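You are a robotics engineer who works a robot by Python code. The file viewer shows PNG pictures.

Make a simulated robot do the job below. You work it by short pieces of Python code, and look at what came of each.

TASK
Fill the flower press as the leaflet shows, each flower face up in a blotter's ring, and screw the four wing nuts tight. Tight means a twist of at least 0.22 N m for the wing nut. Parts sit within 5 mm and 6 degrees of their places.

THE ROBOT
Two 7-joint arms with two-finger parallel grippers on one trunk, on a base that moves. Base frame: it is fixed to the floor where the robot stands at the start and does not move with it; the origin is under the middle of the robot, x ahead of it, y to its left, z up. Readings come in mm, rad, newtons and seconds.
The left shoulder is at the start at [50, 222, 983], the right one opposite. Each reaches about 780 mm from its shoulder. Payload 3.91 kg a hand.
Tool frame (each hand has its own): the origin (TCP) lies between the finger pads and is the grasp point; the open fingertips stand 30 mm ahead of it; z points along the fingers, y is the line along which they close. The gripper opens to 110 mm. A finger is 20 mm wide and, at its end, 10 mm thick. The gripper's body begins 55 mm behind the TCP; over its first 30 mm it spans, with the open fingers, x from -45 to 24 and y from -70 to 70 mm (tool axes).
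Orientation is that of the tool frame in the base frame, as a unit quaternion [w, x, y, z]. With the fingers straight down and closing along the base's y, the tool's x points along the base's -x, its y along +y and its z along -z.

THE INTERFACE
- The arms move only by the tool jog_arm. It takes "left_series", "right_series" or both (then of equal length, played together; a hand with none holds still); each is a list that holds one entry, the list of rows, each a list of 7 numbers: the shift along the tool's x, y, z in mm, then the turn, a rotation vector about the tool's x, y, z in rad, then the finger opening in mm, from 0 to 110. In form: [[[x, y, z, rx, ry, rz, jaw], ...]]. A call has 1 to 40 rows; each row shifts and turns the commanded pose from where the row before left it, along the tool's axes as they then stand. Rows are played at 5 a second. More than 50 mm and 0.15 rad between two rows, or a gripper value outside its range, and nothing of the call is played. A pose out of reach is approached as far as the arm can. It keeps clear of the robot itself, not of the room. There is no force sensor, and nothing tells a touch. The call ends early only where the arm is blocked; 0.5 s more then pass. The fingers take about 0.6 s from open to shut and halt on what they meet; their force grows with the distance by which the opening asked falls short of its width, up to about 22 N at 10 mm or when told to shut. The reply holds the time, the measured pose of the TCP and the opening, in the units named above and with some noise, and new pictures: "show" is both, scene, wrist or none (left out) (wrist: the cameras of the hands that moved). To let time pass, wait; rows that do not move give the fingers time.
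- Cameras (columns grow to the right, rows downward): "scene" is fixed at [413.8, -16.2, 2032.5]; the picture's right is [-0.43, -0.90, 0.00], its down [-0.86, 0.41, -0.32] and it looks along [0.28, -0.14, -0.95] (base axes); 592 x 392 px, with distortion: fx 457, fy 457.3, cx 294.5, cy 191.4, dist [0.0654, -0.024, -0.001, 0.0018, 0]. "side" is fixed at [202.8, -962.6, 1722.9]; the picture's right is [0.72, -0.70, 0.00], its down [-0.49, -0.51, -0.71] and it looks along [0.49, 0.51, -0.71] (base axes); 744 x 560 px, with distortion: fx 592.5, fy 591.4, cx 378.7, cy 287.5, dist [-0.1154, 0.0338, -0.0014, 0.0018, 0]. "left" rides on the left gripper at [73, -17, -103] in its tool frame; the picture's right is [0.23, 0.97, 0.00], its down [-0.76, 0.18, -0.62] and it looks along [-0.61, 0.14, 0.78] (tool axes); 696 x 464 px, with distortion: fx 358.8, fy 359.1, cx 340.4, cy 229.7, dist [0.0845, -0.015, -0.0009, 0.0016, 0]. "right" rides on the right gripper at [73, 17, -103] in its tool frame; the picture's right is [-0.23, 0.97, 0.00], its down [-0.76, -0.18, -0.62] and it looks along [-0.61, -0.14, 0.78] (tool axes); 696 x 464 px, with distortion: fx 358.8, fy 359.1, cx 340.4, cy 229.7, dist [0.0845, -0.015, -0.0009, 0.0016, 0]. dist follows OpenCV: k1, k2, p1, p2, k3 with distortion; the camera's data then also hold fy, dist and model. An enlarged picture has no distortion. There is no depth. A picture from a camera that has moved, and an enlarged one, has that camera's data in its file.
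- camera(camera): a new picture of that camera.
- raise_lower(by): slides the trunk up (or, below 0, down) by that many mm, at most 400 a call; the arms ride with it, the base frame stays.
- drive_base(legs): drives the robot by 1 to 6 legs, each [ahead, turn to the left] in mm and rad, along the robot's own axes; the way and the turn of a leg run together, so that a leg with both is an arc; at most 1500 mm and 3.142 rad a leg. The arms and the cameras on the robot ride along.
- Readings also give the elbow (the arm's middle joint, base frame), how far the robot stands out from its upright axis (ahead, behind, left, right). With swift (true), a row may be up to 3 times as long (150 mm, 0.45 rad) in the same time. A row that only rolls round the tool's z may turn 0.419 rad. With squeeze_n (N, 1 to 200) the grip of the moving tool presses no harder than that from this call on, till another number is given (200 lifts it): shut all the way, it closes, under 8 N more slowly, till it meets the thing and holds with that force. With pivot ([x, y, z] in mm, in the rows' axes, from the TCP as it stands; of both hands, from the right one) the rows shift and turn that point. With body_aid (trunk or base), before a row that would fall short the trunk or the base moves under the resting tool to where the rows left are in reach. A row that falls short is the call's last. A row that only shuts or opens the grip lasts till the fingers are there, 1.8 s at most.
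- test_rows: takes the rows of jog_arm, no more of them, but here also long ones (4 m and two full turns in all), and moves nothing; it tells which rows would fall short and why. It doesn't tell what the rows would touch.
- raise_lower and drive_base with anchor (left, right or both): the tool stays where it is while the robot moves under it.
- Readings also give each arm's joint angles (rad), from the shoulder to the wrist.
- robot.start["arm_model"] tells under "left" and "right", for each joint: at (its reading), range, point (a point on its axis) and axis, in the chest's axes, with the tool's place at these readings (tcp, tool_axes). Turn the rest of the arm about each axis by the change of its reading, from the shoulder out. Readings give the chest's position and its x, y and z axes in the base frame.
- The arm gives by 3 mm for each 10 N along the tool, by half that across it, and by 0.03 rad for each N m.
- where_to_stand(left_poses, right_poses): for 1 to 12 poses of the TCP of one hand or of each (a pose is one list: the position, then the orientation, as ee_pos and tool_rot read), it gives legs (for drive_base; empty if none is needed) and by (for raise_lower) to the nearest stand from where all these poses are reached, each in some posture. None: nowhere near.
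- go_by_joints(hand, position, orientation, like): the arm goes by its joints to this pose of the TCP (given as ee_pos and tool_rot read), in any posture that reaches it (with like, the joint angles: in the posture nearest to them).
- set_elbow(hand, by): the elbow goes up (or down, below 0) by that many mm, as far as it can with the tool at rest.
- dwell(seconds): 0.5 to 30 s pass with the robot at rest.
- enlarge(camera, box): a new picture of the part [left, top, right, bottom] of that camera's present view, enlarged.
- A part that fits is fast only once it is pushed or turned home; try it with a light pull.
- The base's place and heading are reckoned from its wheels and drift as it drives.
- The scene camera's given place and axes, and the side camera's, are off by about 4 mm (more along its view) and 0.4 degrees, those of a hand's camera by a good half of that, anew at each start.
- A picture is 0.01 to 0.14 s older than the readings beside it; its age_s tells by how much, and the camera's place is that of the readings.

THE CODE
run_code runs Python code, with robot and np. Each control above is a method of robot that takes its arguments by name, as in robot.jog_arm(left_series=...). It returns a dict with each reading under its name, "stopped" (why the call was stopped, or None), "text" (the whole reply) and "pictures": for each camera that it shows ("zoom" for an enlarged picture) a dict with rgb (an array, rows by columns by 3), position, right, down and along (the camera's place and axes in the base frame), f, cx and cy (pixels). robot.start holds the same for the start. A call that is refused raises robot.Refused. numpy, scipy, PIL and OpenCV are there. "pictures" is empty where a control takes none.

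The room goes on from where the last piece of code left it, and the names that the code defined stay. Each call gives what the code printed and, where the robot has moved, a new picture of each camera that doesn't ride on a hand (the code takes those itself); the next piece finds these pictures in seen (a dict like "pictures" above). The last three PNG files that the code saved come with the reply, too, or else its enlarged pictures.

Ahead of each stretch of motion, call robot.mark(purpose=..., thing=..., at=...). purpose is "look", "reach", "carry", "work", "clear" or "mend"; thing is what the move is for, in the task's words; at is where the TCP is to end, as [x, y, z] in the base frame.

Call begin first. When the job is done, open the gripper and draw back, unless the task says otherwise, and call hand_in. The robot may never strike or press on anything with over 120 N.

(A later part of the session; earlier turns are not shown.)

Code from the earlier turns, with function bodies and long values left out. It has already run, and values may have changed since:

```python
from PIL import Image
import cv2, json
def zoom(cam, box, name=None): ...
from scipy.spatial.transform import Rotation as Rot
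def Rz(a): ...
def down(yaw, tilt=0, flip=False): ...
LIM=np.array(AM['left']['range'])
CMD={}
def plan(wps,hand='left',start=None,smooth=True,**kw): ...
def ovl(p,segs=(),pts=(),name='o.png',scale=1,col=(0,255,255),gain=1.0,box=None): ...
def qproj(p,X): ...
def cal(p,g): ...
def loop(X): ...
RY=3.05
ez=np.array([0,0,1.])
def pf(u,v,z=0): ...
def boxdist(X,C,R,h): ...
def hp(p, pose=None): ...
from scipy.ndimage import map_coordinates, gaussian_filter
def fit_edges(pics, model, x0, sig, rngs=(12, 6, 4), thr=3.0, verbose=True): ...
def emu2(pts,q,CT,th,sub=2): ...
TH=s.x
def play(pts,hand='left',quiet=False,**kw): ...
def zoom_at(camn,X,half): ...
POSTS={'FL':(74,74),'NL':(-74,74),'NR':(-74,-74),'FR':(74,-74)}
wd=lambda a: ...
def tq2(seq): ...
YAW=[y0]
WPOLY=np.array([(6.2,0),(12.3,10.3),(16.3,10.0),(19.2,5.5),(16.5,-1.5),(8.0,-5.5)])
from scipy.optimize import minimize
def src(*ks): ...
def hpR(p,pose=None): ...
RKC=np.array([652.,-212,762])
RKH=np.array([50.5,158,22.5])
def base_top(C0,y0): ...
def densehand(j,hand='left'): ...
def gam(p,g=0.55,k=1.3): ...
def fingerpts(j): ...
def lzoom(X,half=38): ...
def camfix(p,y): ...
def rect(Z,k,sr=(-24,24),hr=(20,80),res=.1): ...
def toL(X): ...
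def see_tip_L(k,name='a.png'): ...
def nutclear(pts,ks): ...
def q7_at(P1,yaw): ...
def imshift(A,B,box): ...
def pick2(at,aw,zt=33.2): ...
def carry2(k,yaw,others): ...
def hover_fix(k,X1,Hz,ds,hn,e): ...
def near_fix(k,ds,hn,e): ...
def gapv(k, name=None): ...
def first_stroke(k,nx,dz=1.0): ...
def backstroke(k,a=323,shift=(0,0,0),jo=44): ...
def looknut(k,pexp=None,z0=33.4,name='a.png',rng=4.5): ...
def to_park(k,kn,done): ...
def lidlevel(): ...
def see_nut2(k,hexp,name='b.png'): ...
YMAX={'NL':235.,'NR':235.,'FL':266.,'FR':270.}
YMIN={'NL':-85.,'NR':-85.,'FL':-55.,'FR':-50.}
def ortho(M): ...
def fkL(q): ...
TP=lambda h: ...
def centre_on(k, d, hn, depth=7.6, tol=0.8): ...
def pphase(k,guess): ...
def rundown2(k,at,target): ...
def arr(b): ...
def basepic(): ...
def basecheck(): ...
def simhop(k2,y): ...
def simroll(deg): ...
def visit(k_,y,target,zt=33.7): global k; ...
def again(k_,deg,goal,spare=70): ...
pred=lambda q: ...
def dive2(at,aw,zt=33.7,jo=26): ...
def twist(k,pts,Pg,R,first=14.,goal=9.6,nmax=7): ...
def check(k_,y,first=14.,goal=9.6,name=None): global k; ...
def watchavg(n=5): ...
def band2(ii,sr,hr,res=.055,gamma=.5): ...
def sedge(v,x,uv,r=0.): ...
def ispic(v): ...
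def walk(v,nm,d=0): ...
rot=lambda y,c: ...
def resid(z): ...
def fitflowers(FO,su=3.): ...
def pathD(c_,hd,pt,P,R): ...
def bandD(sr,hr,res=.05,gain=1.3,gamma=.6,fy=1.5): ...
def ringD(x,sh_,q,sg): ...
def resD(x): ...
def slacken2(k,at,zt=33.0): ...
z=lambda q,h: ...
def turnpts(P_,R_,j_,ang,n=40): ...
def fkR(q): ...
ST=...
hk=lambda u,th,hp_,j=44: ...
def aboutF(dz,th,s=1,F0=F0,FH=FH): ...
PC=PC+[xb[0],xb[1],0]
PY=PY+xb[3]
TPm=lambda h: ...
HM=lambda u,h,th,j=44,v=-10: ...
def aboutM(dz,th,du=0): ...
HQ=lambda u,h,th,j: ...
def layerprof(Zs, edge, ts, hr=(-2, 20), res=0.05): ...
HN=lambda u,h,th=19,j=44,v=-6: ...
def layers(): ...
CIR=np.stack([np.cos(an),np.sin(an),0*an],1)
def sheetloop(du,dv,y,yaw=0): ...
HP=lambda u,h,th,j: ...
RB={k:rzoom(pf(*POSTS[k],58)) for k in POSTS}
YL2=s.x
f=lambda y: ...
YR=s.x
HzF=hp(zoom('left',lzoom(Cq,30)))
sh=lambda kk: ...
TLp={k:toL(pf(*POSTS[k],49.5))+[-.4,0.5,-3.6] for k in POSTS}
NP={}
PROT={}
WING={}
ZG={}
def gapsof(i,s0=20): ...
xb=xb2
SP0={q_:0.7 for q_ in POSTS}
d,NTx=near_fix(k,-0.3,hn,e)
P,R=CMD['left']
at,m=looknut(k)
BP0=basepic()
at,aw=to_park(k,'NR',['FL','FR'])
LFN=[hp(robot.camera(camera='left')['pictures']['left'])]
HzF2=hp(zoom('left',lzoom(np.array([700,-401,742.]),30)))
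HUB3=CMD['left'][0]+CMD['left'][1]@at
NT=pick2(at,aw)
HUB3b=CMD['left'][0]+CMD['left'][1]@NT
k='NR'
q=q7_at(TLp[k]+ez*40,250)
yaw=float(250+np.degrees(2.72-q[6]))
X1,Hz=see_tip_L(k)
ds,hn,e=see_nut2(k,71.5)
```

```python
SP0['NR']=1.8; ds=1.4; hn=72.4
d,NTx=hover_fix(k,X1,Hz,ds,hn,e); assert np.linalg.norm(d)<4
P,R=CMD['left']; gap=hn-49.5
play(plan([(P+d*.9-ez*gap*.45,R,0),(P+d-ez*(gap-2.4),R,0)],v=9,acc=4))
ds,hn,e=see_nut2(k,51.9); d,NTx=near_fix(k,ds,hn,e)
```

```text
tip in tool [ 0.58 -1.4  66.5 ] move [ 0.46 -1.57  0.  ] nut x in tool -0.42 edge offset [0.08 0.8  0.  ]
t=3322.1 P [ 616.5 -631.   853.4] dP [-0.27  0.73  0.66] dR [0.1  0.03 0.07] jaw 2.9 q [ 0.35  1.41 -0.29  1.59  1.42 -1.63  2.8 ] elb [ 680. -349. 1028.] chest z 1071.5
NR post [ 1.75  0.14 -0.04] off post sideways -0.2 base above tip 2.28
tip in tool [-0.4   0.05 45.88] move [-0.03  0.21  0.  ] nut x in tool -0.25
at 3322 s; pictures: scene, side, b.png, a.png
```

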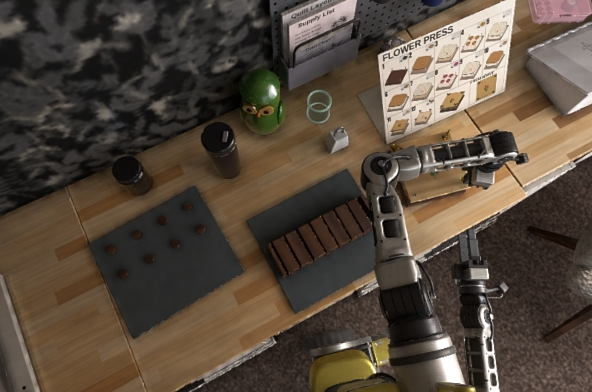

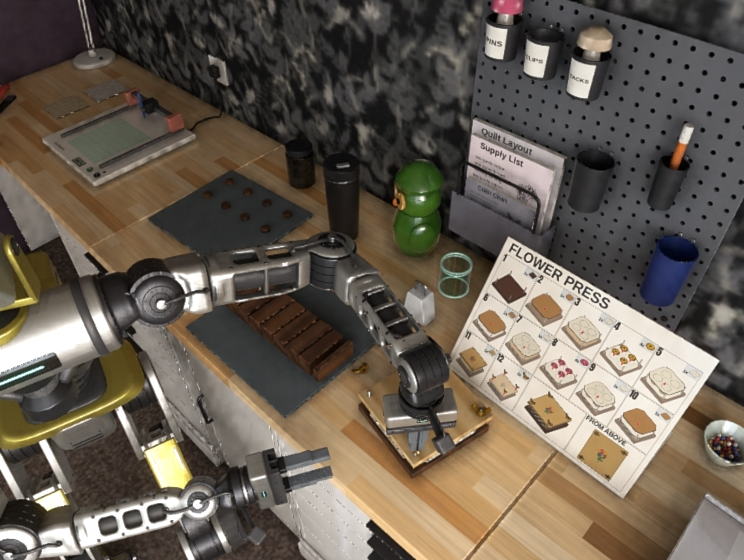

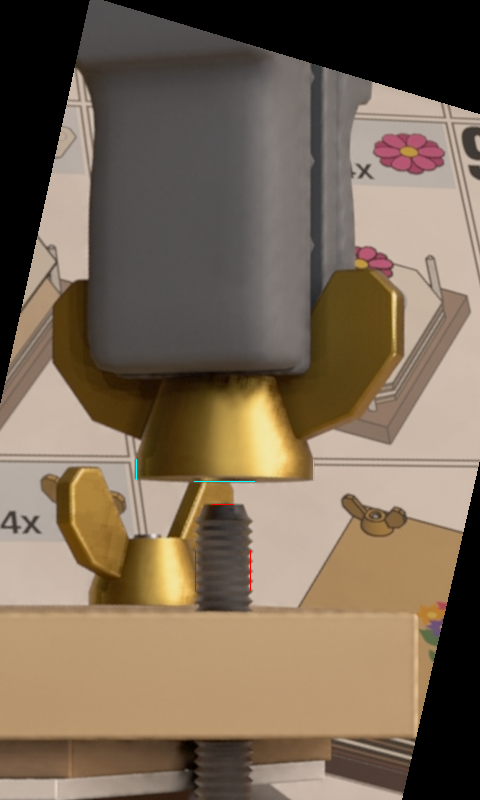

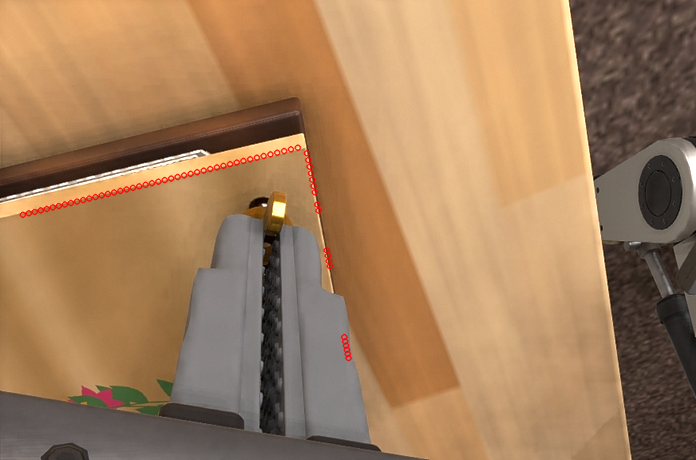

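```python
def basepic(): return zoom('side',[340,400,400,445])['rgb']
def basecheck(): s=imshift(BP0,basepic(),(200,120,420,330)); print('base shift px',s); return s
BP0=basepic()
centre_on(k,d,hn); basecheck()
first_stroke(k,-0.25); gapv(k,'b.png'); basecheck()
PROT[k]=-2.4; P,R=CMD['left']
backstroke(k,shift=(NP[k]-P)*[1,1,0]+ez*.6); at,m=looknut(k); gapv(k); print('phase',(WING[k]+360*m['h'])%180, pphase(k,m['h'])); basecheck()
```

```text
t=3323.4 P [ 616.4 -630.8  844.7] dP [-0.34  0.78  1.84] dR [0.1  0.03 0.07] jaw 2.9 q [ 0.33  1.41 -0.3   1.59  1.42 -1.61  2.8 ] elb [ 679. -349. 1027.] chest z 1071.6
NR edges [(46.81, 15), (42.72, 82), (39.22, 25), (38.59, 37)]
base shift px (np.int64(0), np.int64(-1), 0.99)
t=3327.1 P [ 616.  -631.4  842. ] dP [-0.88  0.29  0.15] dR [ 0.13  0.33 -0.58] jaw 2.9 q [ 0.4   1.44 -0.41  1.59  1.45 -1.57 -2.83] elb [ 682. -349. 1034.] chest z 1071.5
turned 321.8876893044965
NR edges [(45.67, 15), (41.71, 93), (39.24, 31), (38.48, 41)]
base shift px (np.int64(0), np.int64(-1), 0.98)
3331.3 NR hub [-0.5  0.5 31.1] 1.48 tip out -2.397 0.015 [6.36, 2.07] [0.011, 0.012] wings -89.2 exp -88.0 q7 2.808
NR edges [(46.05, 13), (42.09, 83), (39.46, 33), (38.86, 31)]
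phase 127.88766169026997 -2.388910171361861
base shift px (np.int64(1), np.int64(0), 0.98)
at 3331 s; pictures: scene, side, c.png, b.png, a.png
```

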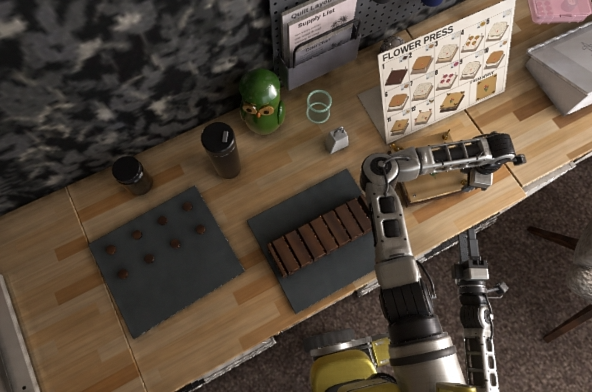

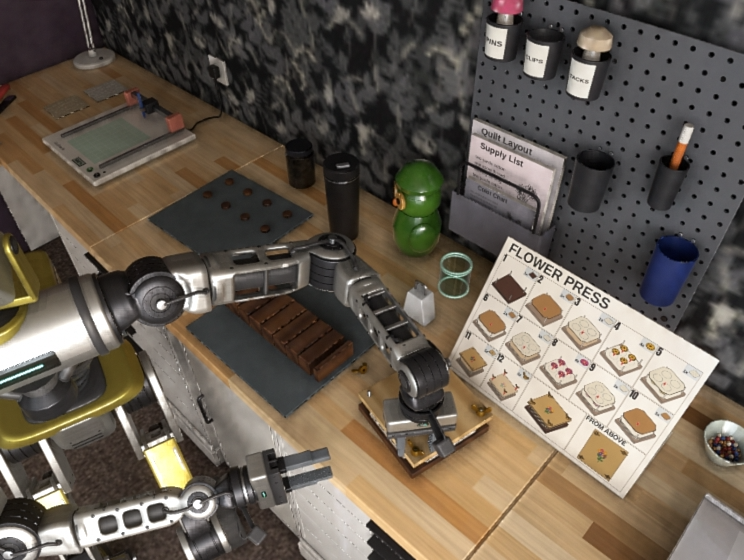

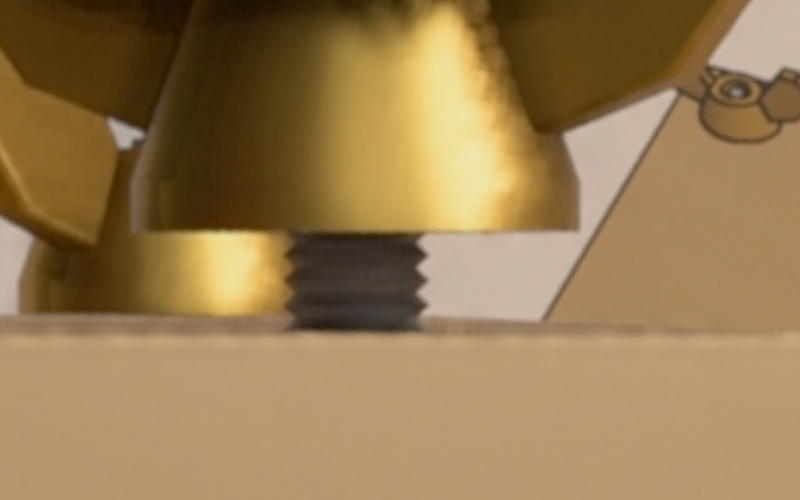

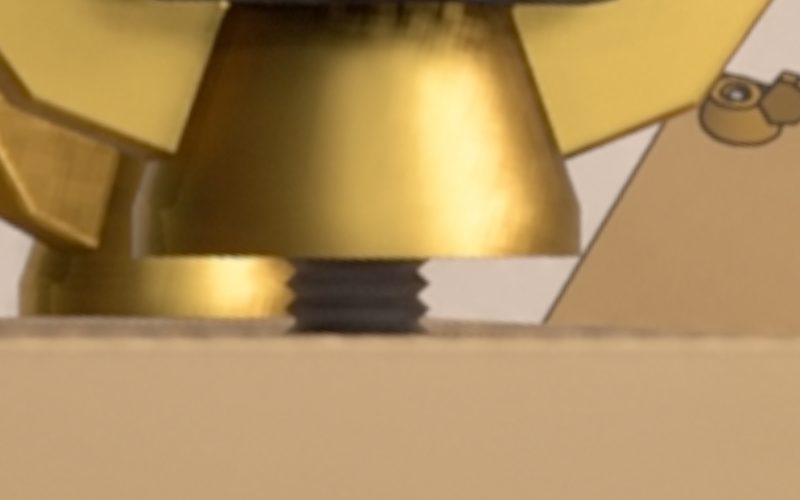

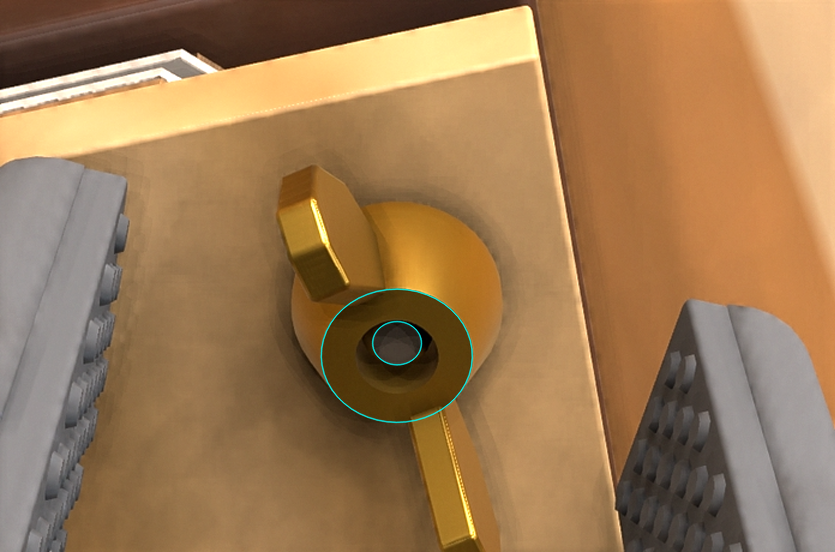

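```python
PROT[k]=pphase(k,m['h']); print(PROT)
robot.mark(purpose='mend',thing='wing nut',at=[float(v) for v in CMD['left'][0]-ez*3])
at=at+[0,0,.7]
rundown2(k,at,0.615); gapv(k,'b.png'); basecheck(); print(PROT,WING,YAW); print(lidlevel())
Image.fromarray(gam(LFN[0],.8,1.2)).save('c.png'); print(WPOLY,HUB3,HUB3b)
```

```text
{'FL': 0.4, 'FR': 0.7, 'NR': -2.388910171361861}
   3335.5 NR turned 36 + 323 tip out -1.39 opening 11.3 dP [-0.6 -0.5 -3.1] q7 -2.815
Traceback (most recent call last):
  File "code879", line 4, in <module>
    rundown2(k,at,0.615); gapv(k,'b.png'); basecheck(); print(PROT,WING,YAW); print(lidlevel())
    ~~~~~~~~^^^^^^^^^^^^
  File "code718", line 9, in rundown2
    fwdstroke(k,at,full); assert ST['left_opening']<4.5
                                 ^^^^^^^^^^^^^^^^^^^^^^
AssertionError
at 3336 s; pictures: scene, side
```

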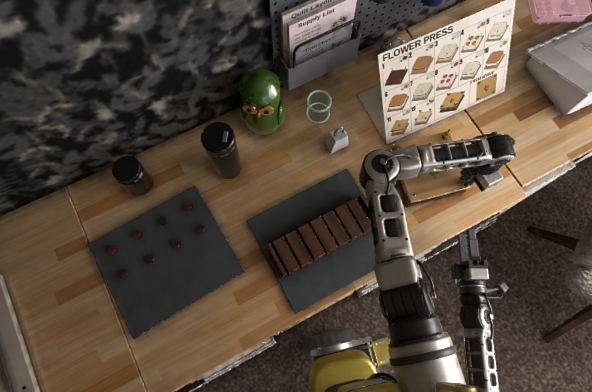

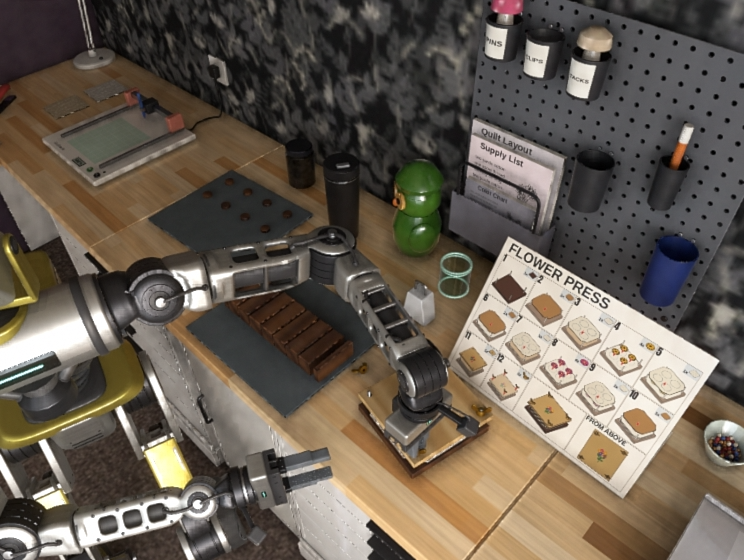

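```python
gapv(k,'b.png'); basecheck()
Z=hp(zoom('left',(260,100,425,210))); Image.fromarray(gam(Z,.8,1.2)).save('a.png')
Zr=camfix(hpR(zoom('right',RB[k])),YR); im,ss,hs=rect(Zr,k,(-26,26),(25,75),res=.08); Image.fromarray(np.clip(255*(im/255.)**.7,0,255).astype(np.uint8)).save('c.png')
S=cal(zoom('side',[345,350,505,490]),'side'); xb2=fit_edges([S],base_top(PC,PY),xb,(3,3,.01,1.5),rngs=(6,4,3)); print(xb,PROT,WING,YAW)
```

```text
NR edges [(41.26, 80), (40.1, 13), (39.52, 29), (38.92, 37)]
base shift px (np.int64(1), np.int64(0), 0.96)
fit [ 0.64 -0.01  0.   -0.52] n [60] med 0.05
[ 0.54  0.81  0.   -0.37] {'FL': 0.4, 'FR': 0.7, 'NR': -1.3921017215172213} {'FL': 45.799999999999955, 'FR': -55.19999999999996, 'NR': -88.04338025380034} [-88.04338025380034]
at 3336 s; pictures: b.png, a.png, c.png
```

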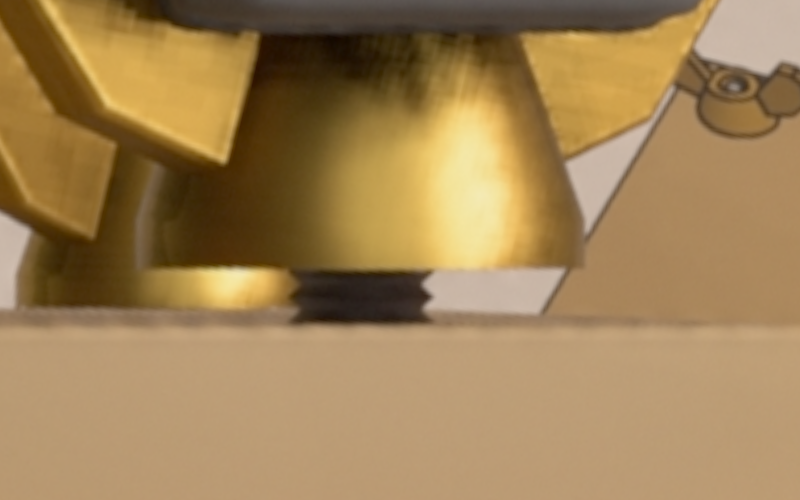

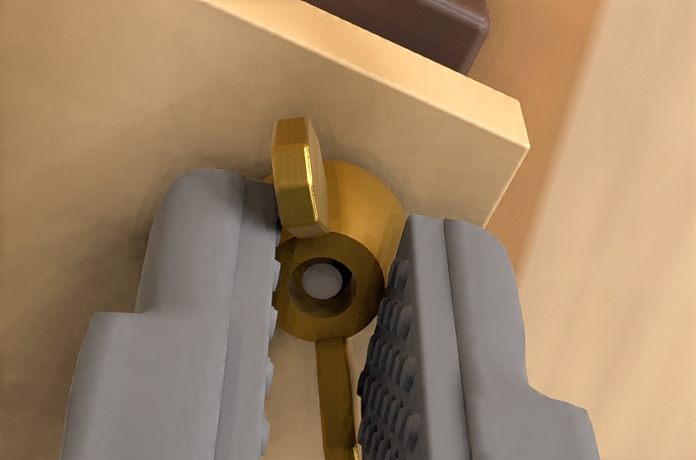

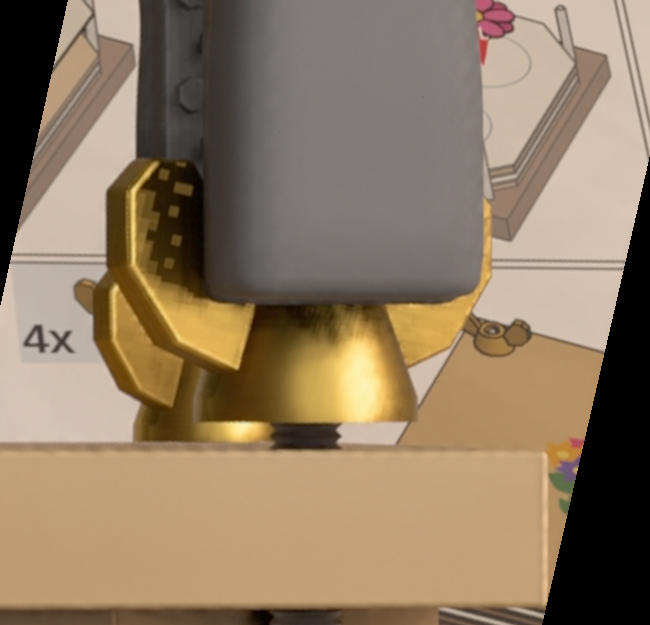

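```python
xb=xb2; P,R=CMD['left']
play([(P,R,15),(P+ez*1.9,R,15),(P+ez*1.9,R,0)],quiet=True); print(ST['left_opening']); assert ST['left_opening']<4.5
backstroke(k,323,shift=ez*0.0); at,m=looknut(k,PROT[k]); assert abs(m['h']-PROT[k])<.25; PROT[k]=pphase(k,PROT[k]); print('   by phase',round(PROT[k],3)); gapv(k)
rundown2(k,at,0.615); gapv(k,'b.png'); basecheck(); print(PROT,WING,YAW); print(lidlevel())
Image.fromarray(gam(LFN[0],.8,1.2)).save('c.png'); print(WPOLY,HUB3,HUB3b)
```

```text
2.9
3340.7 NR hub [-0.4 -0.3 34.3] 1.63 tip out -1.363 0.023 [6.21, 2.04] [0.01, 0.009] wings -88.6 exp -88.0 q7 2.82
   by phase -1.391
NR edges [(41.07, 86), (40.04, 12), (39.42, 32), (38.81, 35)]
   3345.0 NR turned 36 + 323 tip out -0.39 opening 2.9 dP [-0.9 -1.8 -1.8] q7 -2.824
3349.1 NR hub [ 0.3 -0.1 33.2] 1.83 tip out -0.372 0.02 [6.26, 2.07] [0.011, 0.006] wings -88.8 exp -88.0 q7 2.819
   by phase -0.39
NR edges [(40.8, 9), (40.17, 61), (39.49, 30), (38.89, 35)]
   3353.3 NR turned 36 + 323 tip out 0.61 opening 2.5 dP [-2.1  0.5 -3.2] q7 -2.822
NR edges [(40.19, 7), (39.65, 8), (38.36, 49), (37.82, 7)]
base shift px (np.int64(1), np.int64(0), 0.89)
{'FL': 0.4, 'FR': 0.7, 'NR': 0.6078982784827789} {'FL': 45.799999999999955, 'FR': -55.19999999999996, 'NR': -88.04338025380034} [-88.04338025380034]
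{'NL': (26.5, [0.07, -0.26]), 'NR': (26.83, [0.38, -0.71])}
[[ 6.2  0. ]
 [12.3 10.3]
 [16.3 10. ]
 [19.2  5.5]
 [16.5 -1.5]
 [ 8.  -5.5]] [ 640.54 -433.54  748.07] [ 640.63 -433.23  749.35]
at 3353 s; pictures: scene, side, a.png, b.png, c.png
```

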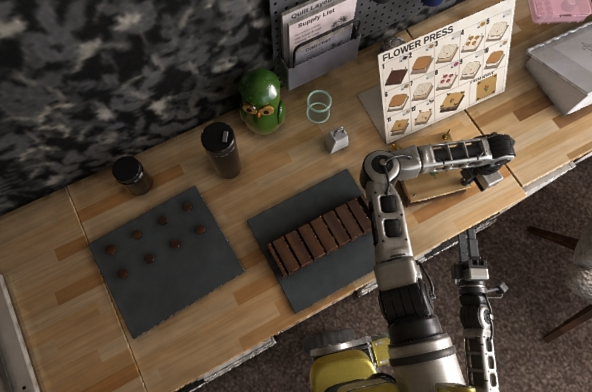

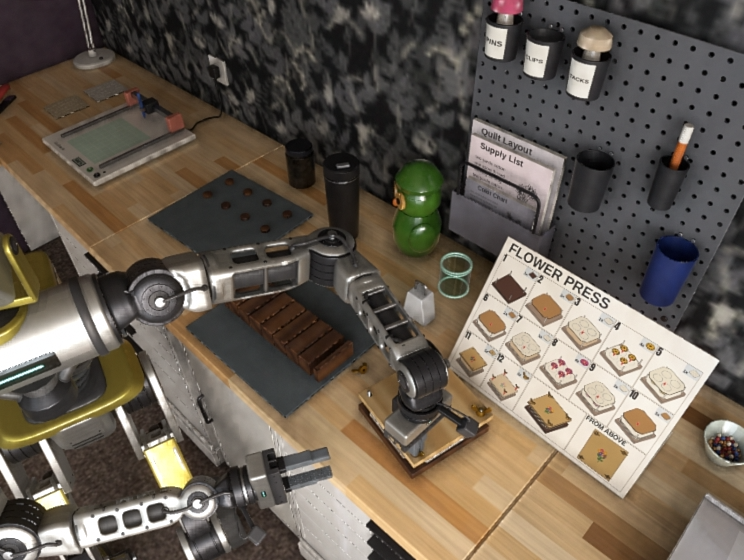

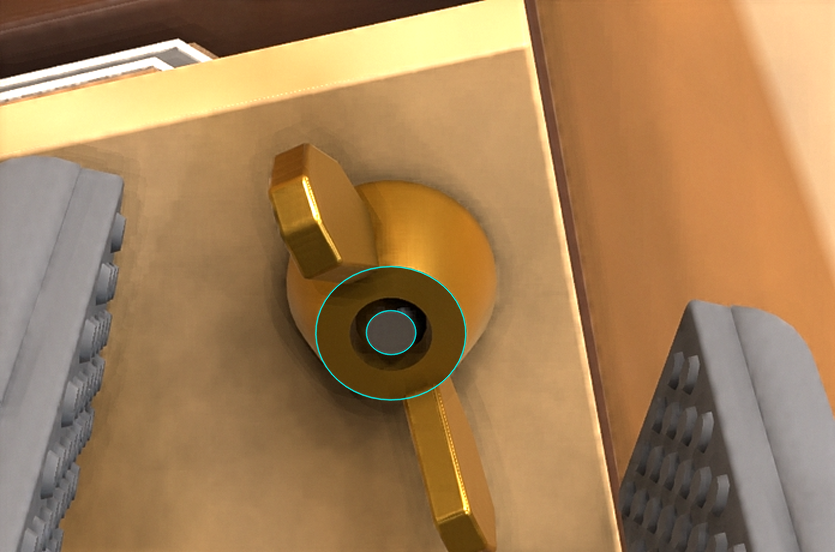

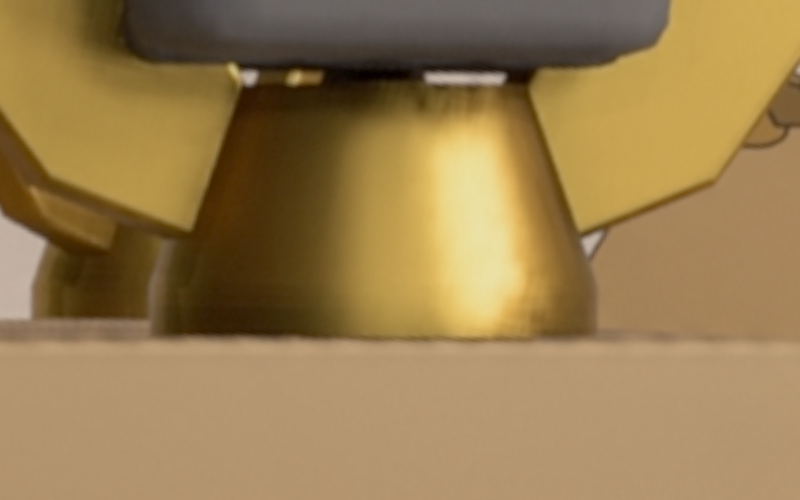

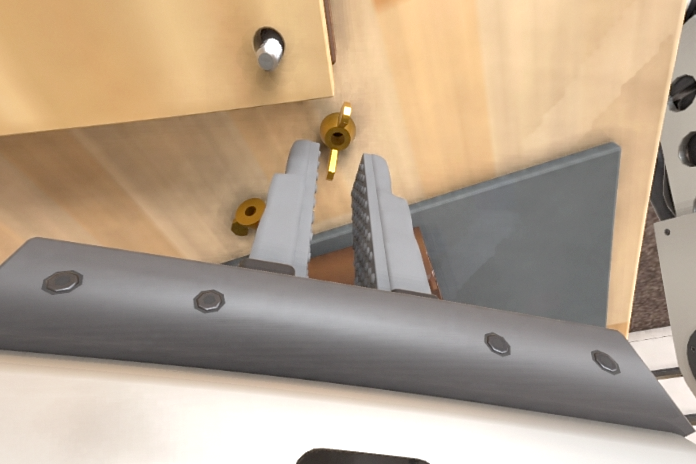

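```python
def nutaxes(psi,el,roll=0.):
    a=wd(psi)*np.cos(np.radians(el))+ez*np.sin(np.radians(el)); w=wd(psi+90); w=Rot.from_rotvec(a*np.radians(roll)).apply(w); return w,np.cross(a,w),a
WP2=np.array([[6.2,0],[12.3,10.3],[16.3,10.3],[19.0,7.8],[19.0,2.5],[16.0,-2.2],[8,-5.5]])
def nutparts(C,ax,WP=None):
    w,n,a=ax; t=np.arange(24)*np.pi/12; ring=np.cos(t)[:,None]*w+np.sin(t)[:,None]*n; WP=WP2 if WP is None else WP
    return [np.vstack([C+ring*6.25,C-a*10.5+ring*8.9,C-a*8.9+ring*8.9])]+[np.array([C+w*g*r+a*z+n*b for r,z in WP for b in(-1.75,1.75)]) for g in(-1,1)]
def partmask(p,parts):
    m=np.zeros(p['rgb'].shape[:2],np.uint8)
    for X in parts: cv2.fillConvexPoly(m,cv2.convexHull((qproj(p,X)*16).astype(np.int32)),255,cv2.LINE_AA,4)
    return m/255.
def brass(p,th=.27):
    im=gaussian_filter(p['rgb'].astype(float),(1,1,0)); return np.clip((th-im[...,2]/(im[...,0]+1))/0.12+.5,0,1)
def fitlying(p,x0,zc,name='a.png',wz=30,hide=None):
    f=brass(p); uv=qproj(p,x0[:3])[0]; sc=p['f']/np.linalg.norm(x0[:3]-p['position']); yy,xx=np.mgrid[:f.shape[0],:f.shape[1]]; W=np.hypot(xx-uv[0],yy-uv[1])<28*sc
    if hide is not None: W&=~hide
    def cost(x):
        pr=nutparts(x[:3],nutaxes(x[3],x[4])); return (((partmask(p,pr)-f)**2)*W).sum()+wz*((pr[0][:,2].min()-zc)**2+(min(pr[1][:,2].min(),pr[2][:,2].min())-pr[0][:,2].min())**2*10)
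    x=np.array(x0,float)
    for st in(2,.7,.3): x=minimize(cost,x,method='Nelder-Mead',options=dict(initial_simplex=x+np.vstack([np.zeros(5),np.diag([st,st,st,3*st,2*st])]),xatol=.03,fatol=1)).x
    pr=nutparts(x[:3],nutaxes(x[3],x[4])); print('lying nut',x.round(2),'cost',round(cost(x)),'lowest',[round(float(q[:,2].min()),2) for q in pr])
    if name:
        o=np.ascontiguousarray(gam(p,.8,1.3)); cs,_=cv2.findContours((partmask(p,pr)>.5).astype(np.uint8),cv2.RETR_EXTERNAL,cv2.CHAIN_APPROX_NONE); cv2.drawContours(o,cs,-1,(0,255,255),1); Image.fromarray(o).save(name)
    return x
xF=fitlying(HzF,np.array([700,-400,748.3,88,-19.]),743.3,wz=300)
xW=xF+[-.6,.8,-5.8,0,0]; print('working frame',xW)
Sn=zoom_at('side',xF[:3]+[-3,-3.5,-2.5],9); ovl(Sn,pts=np.vstack(nutparts(xF[:3]+YL2[:3]+[0,0,0],nutaxes(xF[3],xF[4]))),name='b.png',scale=1,gain=1.3)
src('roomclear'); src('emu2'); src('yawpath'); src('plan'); print(RKC,RKH,RY)
```

```text
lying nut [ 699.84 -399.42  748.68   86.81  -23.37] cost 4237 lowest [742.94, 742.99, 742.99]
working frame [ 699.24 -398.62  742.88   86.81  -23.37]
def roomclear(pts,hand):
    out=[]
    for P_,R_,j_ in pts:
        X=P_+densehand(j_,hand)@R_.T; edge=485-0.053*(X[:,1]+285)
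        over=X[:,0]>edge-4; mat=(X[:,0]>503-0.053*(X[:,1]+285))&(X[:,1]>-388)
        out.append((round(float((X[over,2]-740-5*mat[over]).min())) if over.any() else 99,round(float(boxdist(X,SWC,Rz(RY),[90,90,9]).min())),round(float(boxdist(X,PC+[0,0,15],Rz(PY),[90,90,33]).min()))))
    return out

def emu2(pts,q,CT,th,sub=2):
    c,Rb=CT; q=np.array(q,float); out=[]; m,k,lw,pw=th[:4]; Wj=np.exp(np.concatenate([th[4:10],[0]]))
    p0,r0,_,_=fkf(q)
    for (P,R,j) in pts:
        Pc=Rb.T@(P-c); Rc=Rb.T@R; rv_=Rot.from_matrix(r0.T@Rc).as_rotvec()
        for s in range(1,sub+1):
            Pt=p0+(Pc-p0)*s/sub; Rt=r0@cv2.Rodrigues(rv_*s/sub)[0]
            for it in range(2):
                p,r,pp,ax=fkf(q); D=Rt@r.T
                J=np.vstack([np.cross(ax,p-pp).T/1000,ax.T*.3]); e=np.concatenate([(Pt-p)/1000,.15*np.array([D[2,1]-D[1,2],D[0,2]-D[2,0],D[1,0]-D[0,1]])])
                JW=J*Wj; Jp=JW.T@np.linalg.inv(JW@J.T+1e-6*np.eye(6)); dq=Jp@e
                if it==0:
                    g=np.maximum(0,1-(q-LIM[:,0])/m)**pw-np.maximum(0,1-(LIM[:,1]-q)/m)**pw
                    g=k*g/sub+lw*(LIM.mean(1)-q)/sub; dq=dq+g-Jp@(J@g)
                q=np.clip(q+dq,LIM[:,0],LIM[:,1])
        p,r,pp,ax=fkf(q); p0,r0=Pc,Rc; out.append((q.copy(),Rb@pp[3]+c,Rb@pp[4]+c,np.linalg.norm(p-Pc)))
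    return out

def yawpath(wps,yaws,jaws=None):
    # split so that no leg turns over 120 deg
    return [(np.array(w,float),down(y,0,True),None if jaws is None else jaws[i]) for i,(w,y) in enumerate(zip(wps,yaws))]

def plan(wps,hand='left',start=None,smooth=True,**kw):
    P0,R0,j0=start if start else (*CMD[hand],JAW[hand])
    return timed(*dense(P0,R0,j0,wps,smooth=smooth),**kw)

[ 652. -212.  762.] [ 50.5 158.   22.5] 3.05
at 3353 s; pictures: a.png, b.png
```

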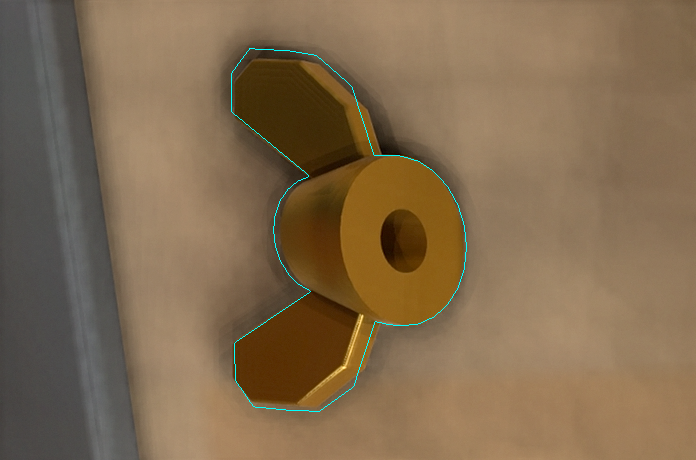

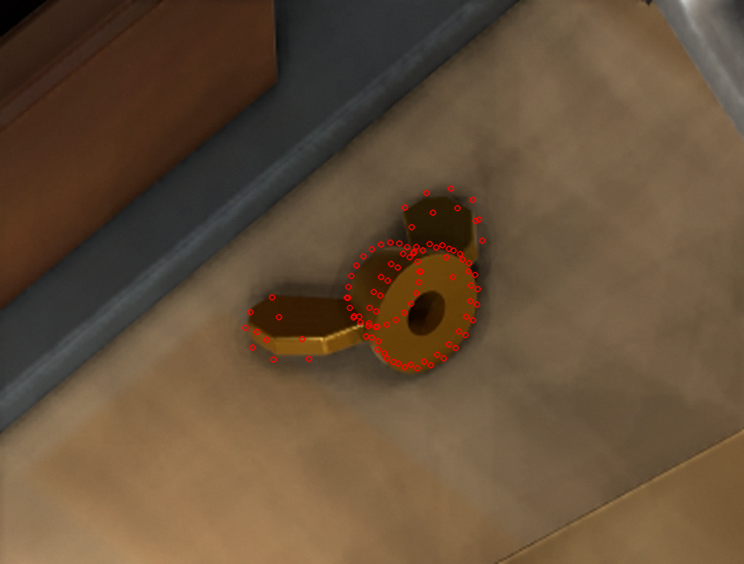

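```python
ZC=737.15; LAM=12.; psi=xW[3]; wF,nF,aF=nutaxes(xW[3],xW[4]); GPt=xW[:3]+aF*6.0; print('grip point',GPt)
HE_=np.array([10.,0,30])
def lie_pose(G,psi,hl,j,lam=LAM,ahead=3.2,zc=ZC):
    R_=down(psi,-lam,True); T=np.array([*(G+wd(psi)*ahead)[:2],zc+hl]); return T-R_@HE_,R_,j
Pg,Rg,_=lie_pose(GPt,psi,1.0,50); print(Pg,Rg.round(2),'grip point in tool',Rg.T@(GPt-Pg),'axis in tool',Rg.T@aF)
NIT=(Rg.T@(xW[:3]-Pg),Rg.T@np.array([wF,nF,aF]).T)
def rackclear(pts): return [round(float(boxdist(p[0]+np.vstack([fingerpts(p[2]),densehand(p[2])])@p[1].T,RKC+[2,3,-2],Rz(RY),RKH+[0,0,1]).min()),1) for p in pts]
print('rack',rackclear([(Pg,Rg,50),(Pg+ez*30,Rg,50)]),'press',nutclear([(Pg,Rg,50)],['FL','NL']))
ZLID=np.mean([TLp[q][2] for q in('FL','FR','NR')])-49.5+39.1; print('lid top in this frame',ZLID)
def stand_pose(u,v,h,tau,up=0.,nit=None):
    nit=nit or NIT; R_=down(h,tau,True); pr=np.vstack(nutparts(R_@nit[0],tuple((R_@nit[1]).T))); B=R_@(nit[0]-nit[1][:,2]*10.5); S_=toL(pf(u,v,39))+sh('FL')
    return np.array([S_[0]-B[0],S_[1]-B[1],ZLID+up-pr[:,2].min()]),R_,0
CT=(np.array(ST['chest position']),ortho(np.array(ST['chest axes']).T))
P,R=CMD['left']; y0=YAW[0]
first=[(P,R,20),(P+ez*6,R,20),(P+ez*15,R,20)]; P1=first[-1][0]; Ph=Pg+ez*32-wd(psi)*3; d=(Ph-P1)*[1,1,0]; z=lambda q,h:np.array([q[0],q[1],h])
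wps=[(w,down(y0+(psi-y0)*f,-LAM*g,True),j) for w,f,g,j in zip([z(P1+d*.12,866),z(P1+d*.45,870),z(P1+d*.8,864),z(P1+d*.98,842),Ph],(.18,.42,.7,.92,1),(0,.1,.5,.9,1),(22,30,42,50,50))]
ptsA=first+plan(wps,start=first[-1],v=38,w=.36,acc=14); print(len(ptsA),tq2(ptsA+[(Pg,Rg,50)]),'nuts',nutclear(ptsA[4:],['FL','FR','NR','NL']),'rack',min(rackclear(ptsA)))
oA=emu2(ptsA+[(Pg,Rg,50)],ST['left_joint angles'],CT,TH); print(oA[-1][0].round(2),oA[-1][1].round(),oA[-1][2].round())
def swing(h,tau,u,v,start,ztop=868):
    Ps,Rs,_=stand_pose(u,v,h,tau,12); P0=start[0]; dd=(Ps-P0)*[1,1,0]
    w=[(P0+ez*22-wd(psi)*2,start[1],0),(z(P0+dd*.15-wd(psi)*4,835),down(psi+(h-psi)*.1,-LAM+3,True),0),(z(P0+dd*.4,ztop),down(psi+(h-psi)*.4,0,True),0),(z(P0+dd*.7,ztop),down(psi+(h-psi)*.75,tau*.28,True),0),(z(P0+dd*.92,ztop-18),down(psi+(h-psi)*.97,tau*.68,True),0),(Ps,Rs,0)]
    return plan(w,start=start,v=26,w=.145,acc=8)
for h,tau,u,v in((260,82,15,60),(260,72,15,60),(-10,80,-60,0),(-55,70,-10,50)):
    ptsB=swing(h,tau,u,v,(Pg,Rg,0)); o=emu2(ptsB,oA[-1][0],CT,TH); print((h,tau),len(ptsB),'err',round(max(x[3] for x in o),1),'nuts',nutclear([(p[0],p[1],37) for p in ptsB[5:]],['FL','FR','NR','NL']),'rack',min(rackclear([(p[0],p[1],37) for p in ptsB])))
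    for x in o[len(o)//2::5]+[o[-1]]: print('   ',x[0].round(2),x[1].round(),x[2].round())
print(LIM.T)
```

```text
grip point [ 699.55 -393.12  740.5 ]
[ 699.53 -393.46  769.57] [[ 0.05  1.   -0.01]
 [ 0.98 -0.06 -0.21]
 [-0.21 -0.   -0.98]] grip point in tool [ 6.38  0.   28.37] axis in tool [0.98 0.   0.2 ]
rack [10.7, 17.4] press 45.1
lid top in this frame 796.511264846287
14 every row is in reach nuts 14.0 rack 20.7
[ 0.39  2.2  -1.61  2.05  2.24 -0.19 -0.55] [ 660. -246. 1220.] [ 702. -354.  955.]
(260, 82) 29 err 26.6 nuts 5.6 rack 12.5
    [ 0.38  2.28 -1.29  1.78  2.59 -0.85  1.07] [ 647. -243. 1241.] [ 758. -432. 1053.]
    [ 0.84  2.24 -1.56  1.71  2.67 -0.85  1.5 ] [ 668. -183. 1186.] [ 788. -394. 1029.]
    [ 1.61  2.42 -2.    1.79  2.63 -0.59  1.66] [ 651.  -90. 1057.] [ 771. -327.  945.]
    [ 2.13  2.57 -2.18  1.64  2.69 -0.73  1.36] [615. -96. 937.] [ 768. -330.  865.]
(260, 72) 28 err 0.0 nuts 5.5 rack 13.8
    [ 0.35  2.28 -1.27  1.79  2.58 -0.83  1.11] [ 645. -248. 1244.] [ 754. -435. 1054.]
    [ 0.78  2.24 -1.52  1.73  2.66 -0.8   1.56] [ 666. -190. 1194.] [ 781. -399. 1032.]
    [ 1.56  2.4  -2.    1.8   2.63 -0.54  1.69] [ 655.  -96. 1068.] [ 766. -334.  947.]
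    [ 1.94  2.54 -2.14  1.72  2.63 -0.61  1.52] [624. -79. 977.] [ 763. -317.  889.]
(-10, 80) 22 err 28.7 nuts 9.7 rack 13.4
    [ 0.16  2.14 -0.71  2.09  1.62 -1.11 -0.7 ] [ 654. -298. 1223.] [ 591. -518. 1048.]
    [-0.54  1.87  0.01  2.18  0.94 -1.7  -0.56] [ 665. -374. 1137.] [ 484. -529.  975.]
    [-1.15  2.46  0.13  2.01  1.02 -1.76 -0.04] [ 535. -507. 1150.] [ 434. -541.  881.]
    [-1.15  2.46  0.13  2.01  1.02 -1.76 -0.04] [ 535. -507. 1150.] [ 434. -541.  881.]
(-55, 70) 25 err 0.0 nuts 1.4 rack 13.7
    [ 0.49  2.28 -1.15  2.1   1.7  -0.86 -1.31] [ 649. -226. 1236.] [ 658. -451. 1054.]
    [ 0.47  2.28 -1.2   2.3   0.93 -0.73 -1.21] [ 650. -230. 1236.] [ 612. -425. 1027.]
    [ 0.83  2.07 -1.83  2.34 -0.36 -1.04 -0.79] [ 686. -217. 1153.] [ 590. -366.  925.]
    [ 0.84  1.98 -1.93  2.29 -0.55 -1.2  -0.68] [ 692. -235. 1135.] [ 588. -358.  896.]
[[-1.15 -0.4  -2.57  0.03 -2.86 -2.01 -3.  ]
 [ 2.97  2.57  2.57  2.51  2.86  2.01  3.  ]]
at 3353 s; pictures: scene, side
```

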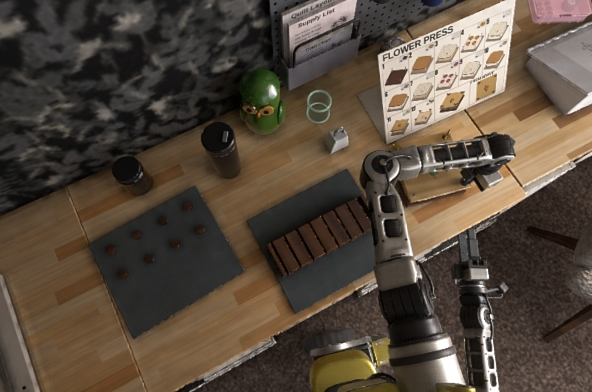

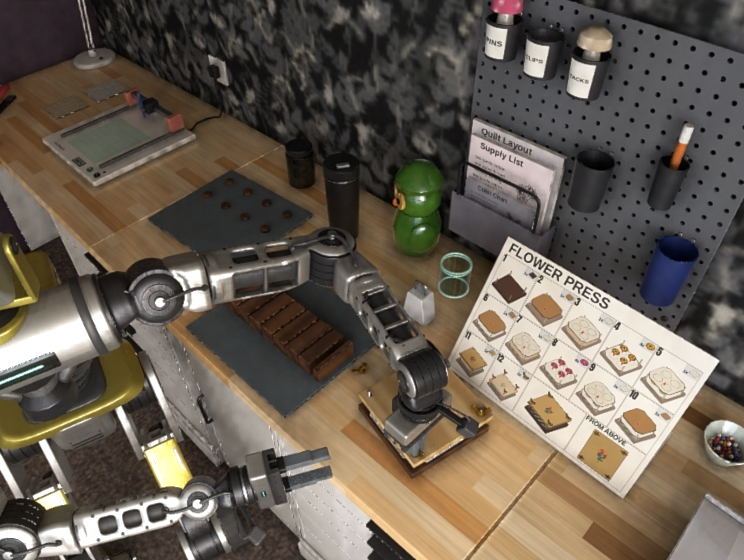

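```python
def realclear(pts,j=None,nuts=('FL','FR','NR')):
    out=[]
    for P_,R_,j_ in pts:
        X=P_+np.vstack([fingerpts(j or j_),densehand(j or j_)])@R_.T
        a=min(np.hypot(np.maximum(np.linalg.norm((X-TLp[q])[:,:2],axis=1)-19.5,0),np.maximum(X[:,2]-TLp[q][2]-10.5,0)).min() for q in nuts)
        b=np.hypot(np.maximum(np.linalg.norm((X-TLp['NL'])[:,:2],axis=1)-3,0),np.maximum(X[:,2]-TLp['NL'][2],0)).min()
        Cb=toL(pf(0,0,0))+sh('FL'); Cb[2]=ZLID-28; c=boxdist(X,Cb,Rz(PY+.1),[90,90,28]).min()
        out.append((a,b,c,X[:,2].min()-ZC))
    return np.array(out).min(0).round(1)
for LAM in(5.,10.):
    Pg,Rg,_=lie_pose(GPt,psi,1.0,50,lam=LAM); NIT=(Rg.T@(xW[:3]-Pg),Rg.T@np.array([wF,nF,aF]).T); Ph=Pg+ez*32-wd(psi)*3; d=(Ph-P1)*[1,1,0]
    wps=[(w,down(y0+(psi-y0)*f,-LAM*g,True),j) for w,f,g,j in zip([z(P1+d*.12,866),z(P1+d*.45,870),z(P1+d*.8,864),z(P1+d*.98,842),Ph],(.18,.42,.7,.92,1),(0,.1,.5,.9,1),(22,30,42,50,50))]
    ptsA=first+plan(wps,start=first[-1],v=38,w=.36,acc=14); oA=emu2(ptsA+[(Pg,Rg,50)],ST['left_joint angles'],CT,TH); print('lean',LAM,oA[-1][0].round(2))
    for h,tau,u,v in((-70,80,25,62),(-80,80,20,62),(-90,80,15,62),(-100,80,15,62),(-80,86,20,62),(-90,86,15,62),(260,78,15,30),(250,78,15,55),(240,78,10,62)):
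        ptsB=swing(h,tau,u,v,(Pg,Rg,0)); Pe,Re,_=stand_pose(u,v,h,tau,0); o=emu2(ptsB+[(Pe,Re,0)],oA[-1][0],CT,TH); Q=np.array([x[0] for x in o])
        print((h,tau,u,v),len(ptsB),'err',round(max(x[3] for x in o),1),'clear nut/post/lid/counter',realclear([(Pe,Re,48)]),realclear(ptsB[6:],37)[:3],'rack',rackclear([(Pe,Re,48)]),'q',Q[-1].round(2),'margin',np.minimum(Q-LIM[:,0],LIM[:,1]-Q).min().round(2),'q6 max',Q[:,5].max().round(2),'step',np.abs(np.diff(Q,axis=0)).max().round(2))
```

```text
lean 5.0 [ 0.27  2.18 -1.47  2.02  2.09 -0.31 -0.32]
(-70, 80, 25, 62) 27 err 96.0 clear nut/post/lid/counter [ 0.  17.6  1.9 21.2] [ 0.  19.6  9.3] rack [-14.4] q [ 2.15  2.57 -2.31  2.01 -0.93 -0.02 -1.37] margin 0.0 q6 max -0.02 step 0.28
(-80, 80, 20, 62) 28 err 52.9 clear nut/post/lid/counter [ 0.  34.5  1.9 21.2] [ 4.8 36.3 13.9] rack [-16.5] q [ 2.04  2.57 -2.3   1.89  0.02  0.21 -2.22] margin 0.0 q6 max 0.21 step 0.25
(-90, 80, 15, 62) 29 err 0.0 clear nut/post/lid/counter [ 2.8 44.9  1.9 21.2] [ 8.3 51.5 13.9] rack [-9.0] q [ 1.78  2.46 -2.36  1.77  0.58  0.5  -2.61] margin 0.09 q6 max 0.5 step 0.21
(-100, 80, 15, 62) 30 err 0.0 clear nut/post/lid/counter [ 0.  49.9  1.9 21.2] [ 5.6 56.1 13.9] rack [6.3] q [ 0.95  1.94 -2.26  1.62  1.28  1.16 -2.9 ] margin 0.1 q6 max 1.16 step 0.22
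(-80, 86, 20, 62) 29 err 83.7 clear nut/post/lid/counter [ 0.  34.   1.9  7.8] [ 4.7 34.7 13.9] rack [-12.8] q [ 2.13  2.57 -2.32  1.85  0.04  0.32 -2.33] margin 0.0 q6 max 0.32 step 0.26
(-90, 86, 15, 62) 30 err 0.0 clear nut/post/lid/counter [ 3.1 44.9  1.9  7.8] [ 8.3 50.4 13.9] rack [-8.6] q [ 1.89  2.5  -2.41  1.71  0.53  0.6  -2.62] margin 0.03 q6 max 0.6 step 0.22
(260, 78, 15, 30) 29 err 0.0 clear nut/post/lid/counter [ 0.  36.9  1.9 25.7] [ 4.3 39.3 13.9] rack [16.9] q [ 2.14  2.54 -2.24  1.64  2.63 -0.62  1.43] margin 0.02 q6 max -0.34 step 0.24
(250, 78, 15, 55) 28 err 0.0 clear nut/post/lid/counter [ 0.  53.3  1.9 25.7] [ 0.7 57.3 13.9] rack [13.2] q [ 2.15  2.51 -2.19  1.48  2.63 -0.93  1.39] margin 0.06 q6 max -0.34 step 0.21
(240, 78, 10, 62) 27 err 0.0 clear nut/post/lid/counter [ 0.  48.5  1.9 25.7] [ 2.  53.8 13.9] rack [17.4] q [ 2.2   2.43 -2.19  1.33  2.6  -1.17  1.37] margin 0.13 q6 max -0.34 step 0.21
lean 10.0 [ 0.34  2.19 -1.57  2.04  2.19 -0.21 -0.48]
(-70, 80, 25, 62) 27 err 98.8 clear nut/post/lid/counter [ 0.  18.9  2.  21.3] [ 0.  21.  10.7] rack [-15.9] q [ 2.14  2.57 -2.31  2.02 -0.92 -0.02 -1.38] margin 0.0 q6 max -0.02 step 0.28
(-80, 80, 20, 62) 28 err 54.2 clear nut/post/lid/counter [ 0.  35.9  2.  21.3] [ 4.9 37.7 14. ] rack [-16.3] q [ 2.04  2.57 -2.29  1.9   0.03  0.21 -2.23] margin 0.0 q6 max 0.21 step 0.25
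(-90, 80, 15, 62) 29 err 0.0 clear nut/post/lid/counter [ 3.3 45.1  2.  21.3] [ 8.8 51.8 14. ] rack [-8.9] q [ 1.77  2.46 -2.36  1.77  0.59  0.5  -2.61] margin 0.09 q6 max 0.5 step 0.21
(-100, 80, 15, 62) 30 err 0.0 clear nut/post/lid/counter [ 0.2 50.3  2.  21.3] [ 6.  56.4 14. ] rack [5.5] q [ 0.92  1.93 -2.25  1.62  1.29  1.18 -2.91] margin 0.09 q6 max 1.18 step 0.23
(-80, 86, 20, 62) 29 err 84.6 clear nut/post/lid/counter [ 0.  35.4  1.8  7.8] [ 4.8 36.1 13.8] rack [-14.5] q [ 2.13  2.57 -2.32  1.85  0.05  0.32 -2.34] margin 0.0 q6 max 0.32 step 0.26
(-90, 86, 15, 62) 30 err 0.0 clear nut/post/lid/counter [ 3.7 45.2  1.8  7.8] [ 8.8 51.1 13.8] rack [-8.5] q [ 1.88  2.5  -2.42  1.71  0.55  0.6  -2.63] margin 0.03 q6 max 0.6 step 0.21
(260, 78, 15, 30) 29 err 0.0 clear nut/post/lid/counter [ 0.  38.2  2.1 25.9] [ 4.4 40.6 14.1] rack [16.6] q [ 2.14  2.54 -2.23  1.64  2.63 -0.63  1.43] margin 0.02 q6 max -0.24 step 0.24
(250, 78, 15, 55) 28 err 0.0 clear nut/post/lid/counter [ 0.  53.5  2.1 25.9] [ 0.4 57.6 14.1] rack [12.7] q [ 2.14  2.51 -2.19  1.48  2.63 -0.93  1.39] margin 0.06 q6 max -0.24 step 0.21
(240, 78, 10, 62) 27 err 0.0 clear nut/post/lid/counter [ 0.  48.8  2.1 25.9] [ 2.  54.2 14.1] rack [16.6] q [ 2.19  2.44 -2.19  1.33  2.6  -1.18  1.37] margin 0.13 q6 max -0.24 step 0.21
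at 3353 s; pictures: none, as the robot has not moved
```

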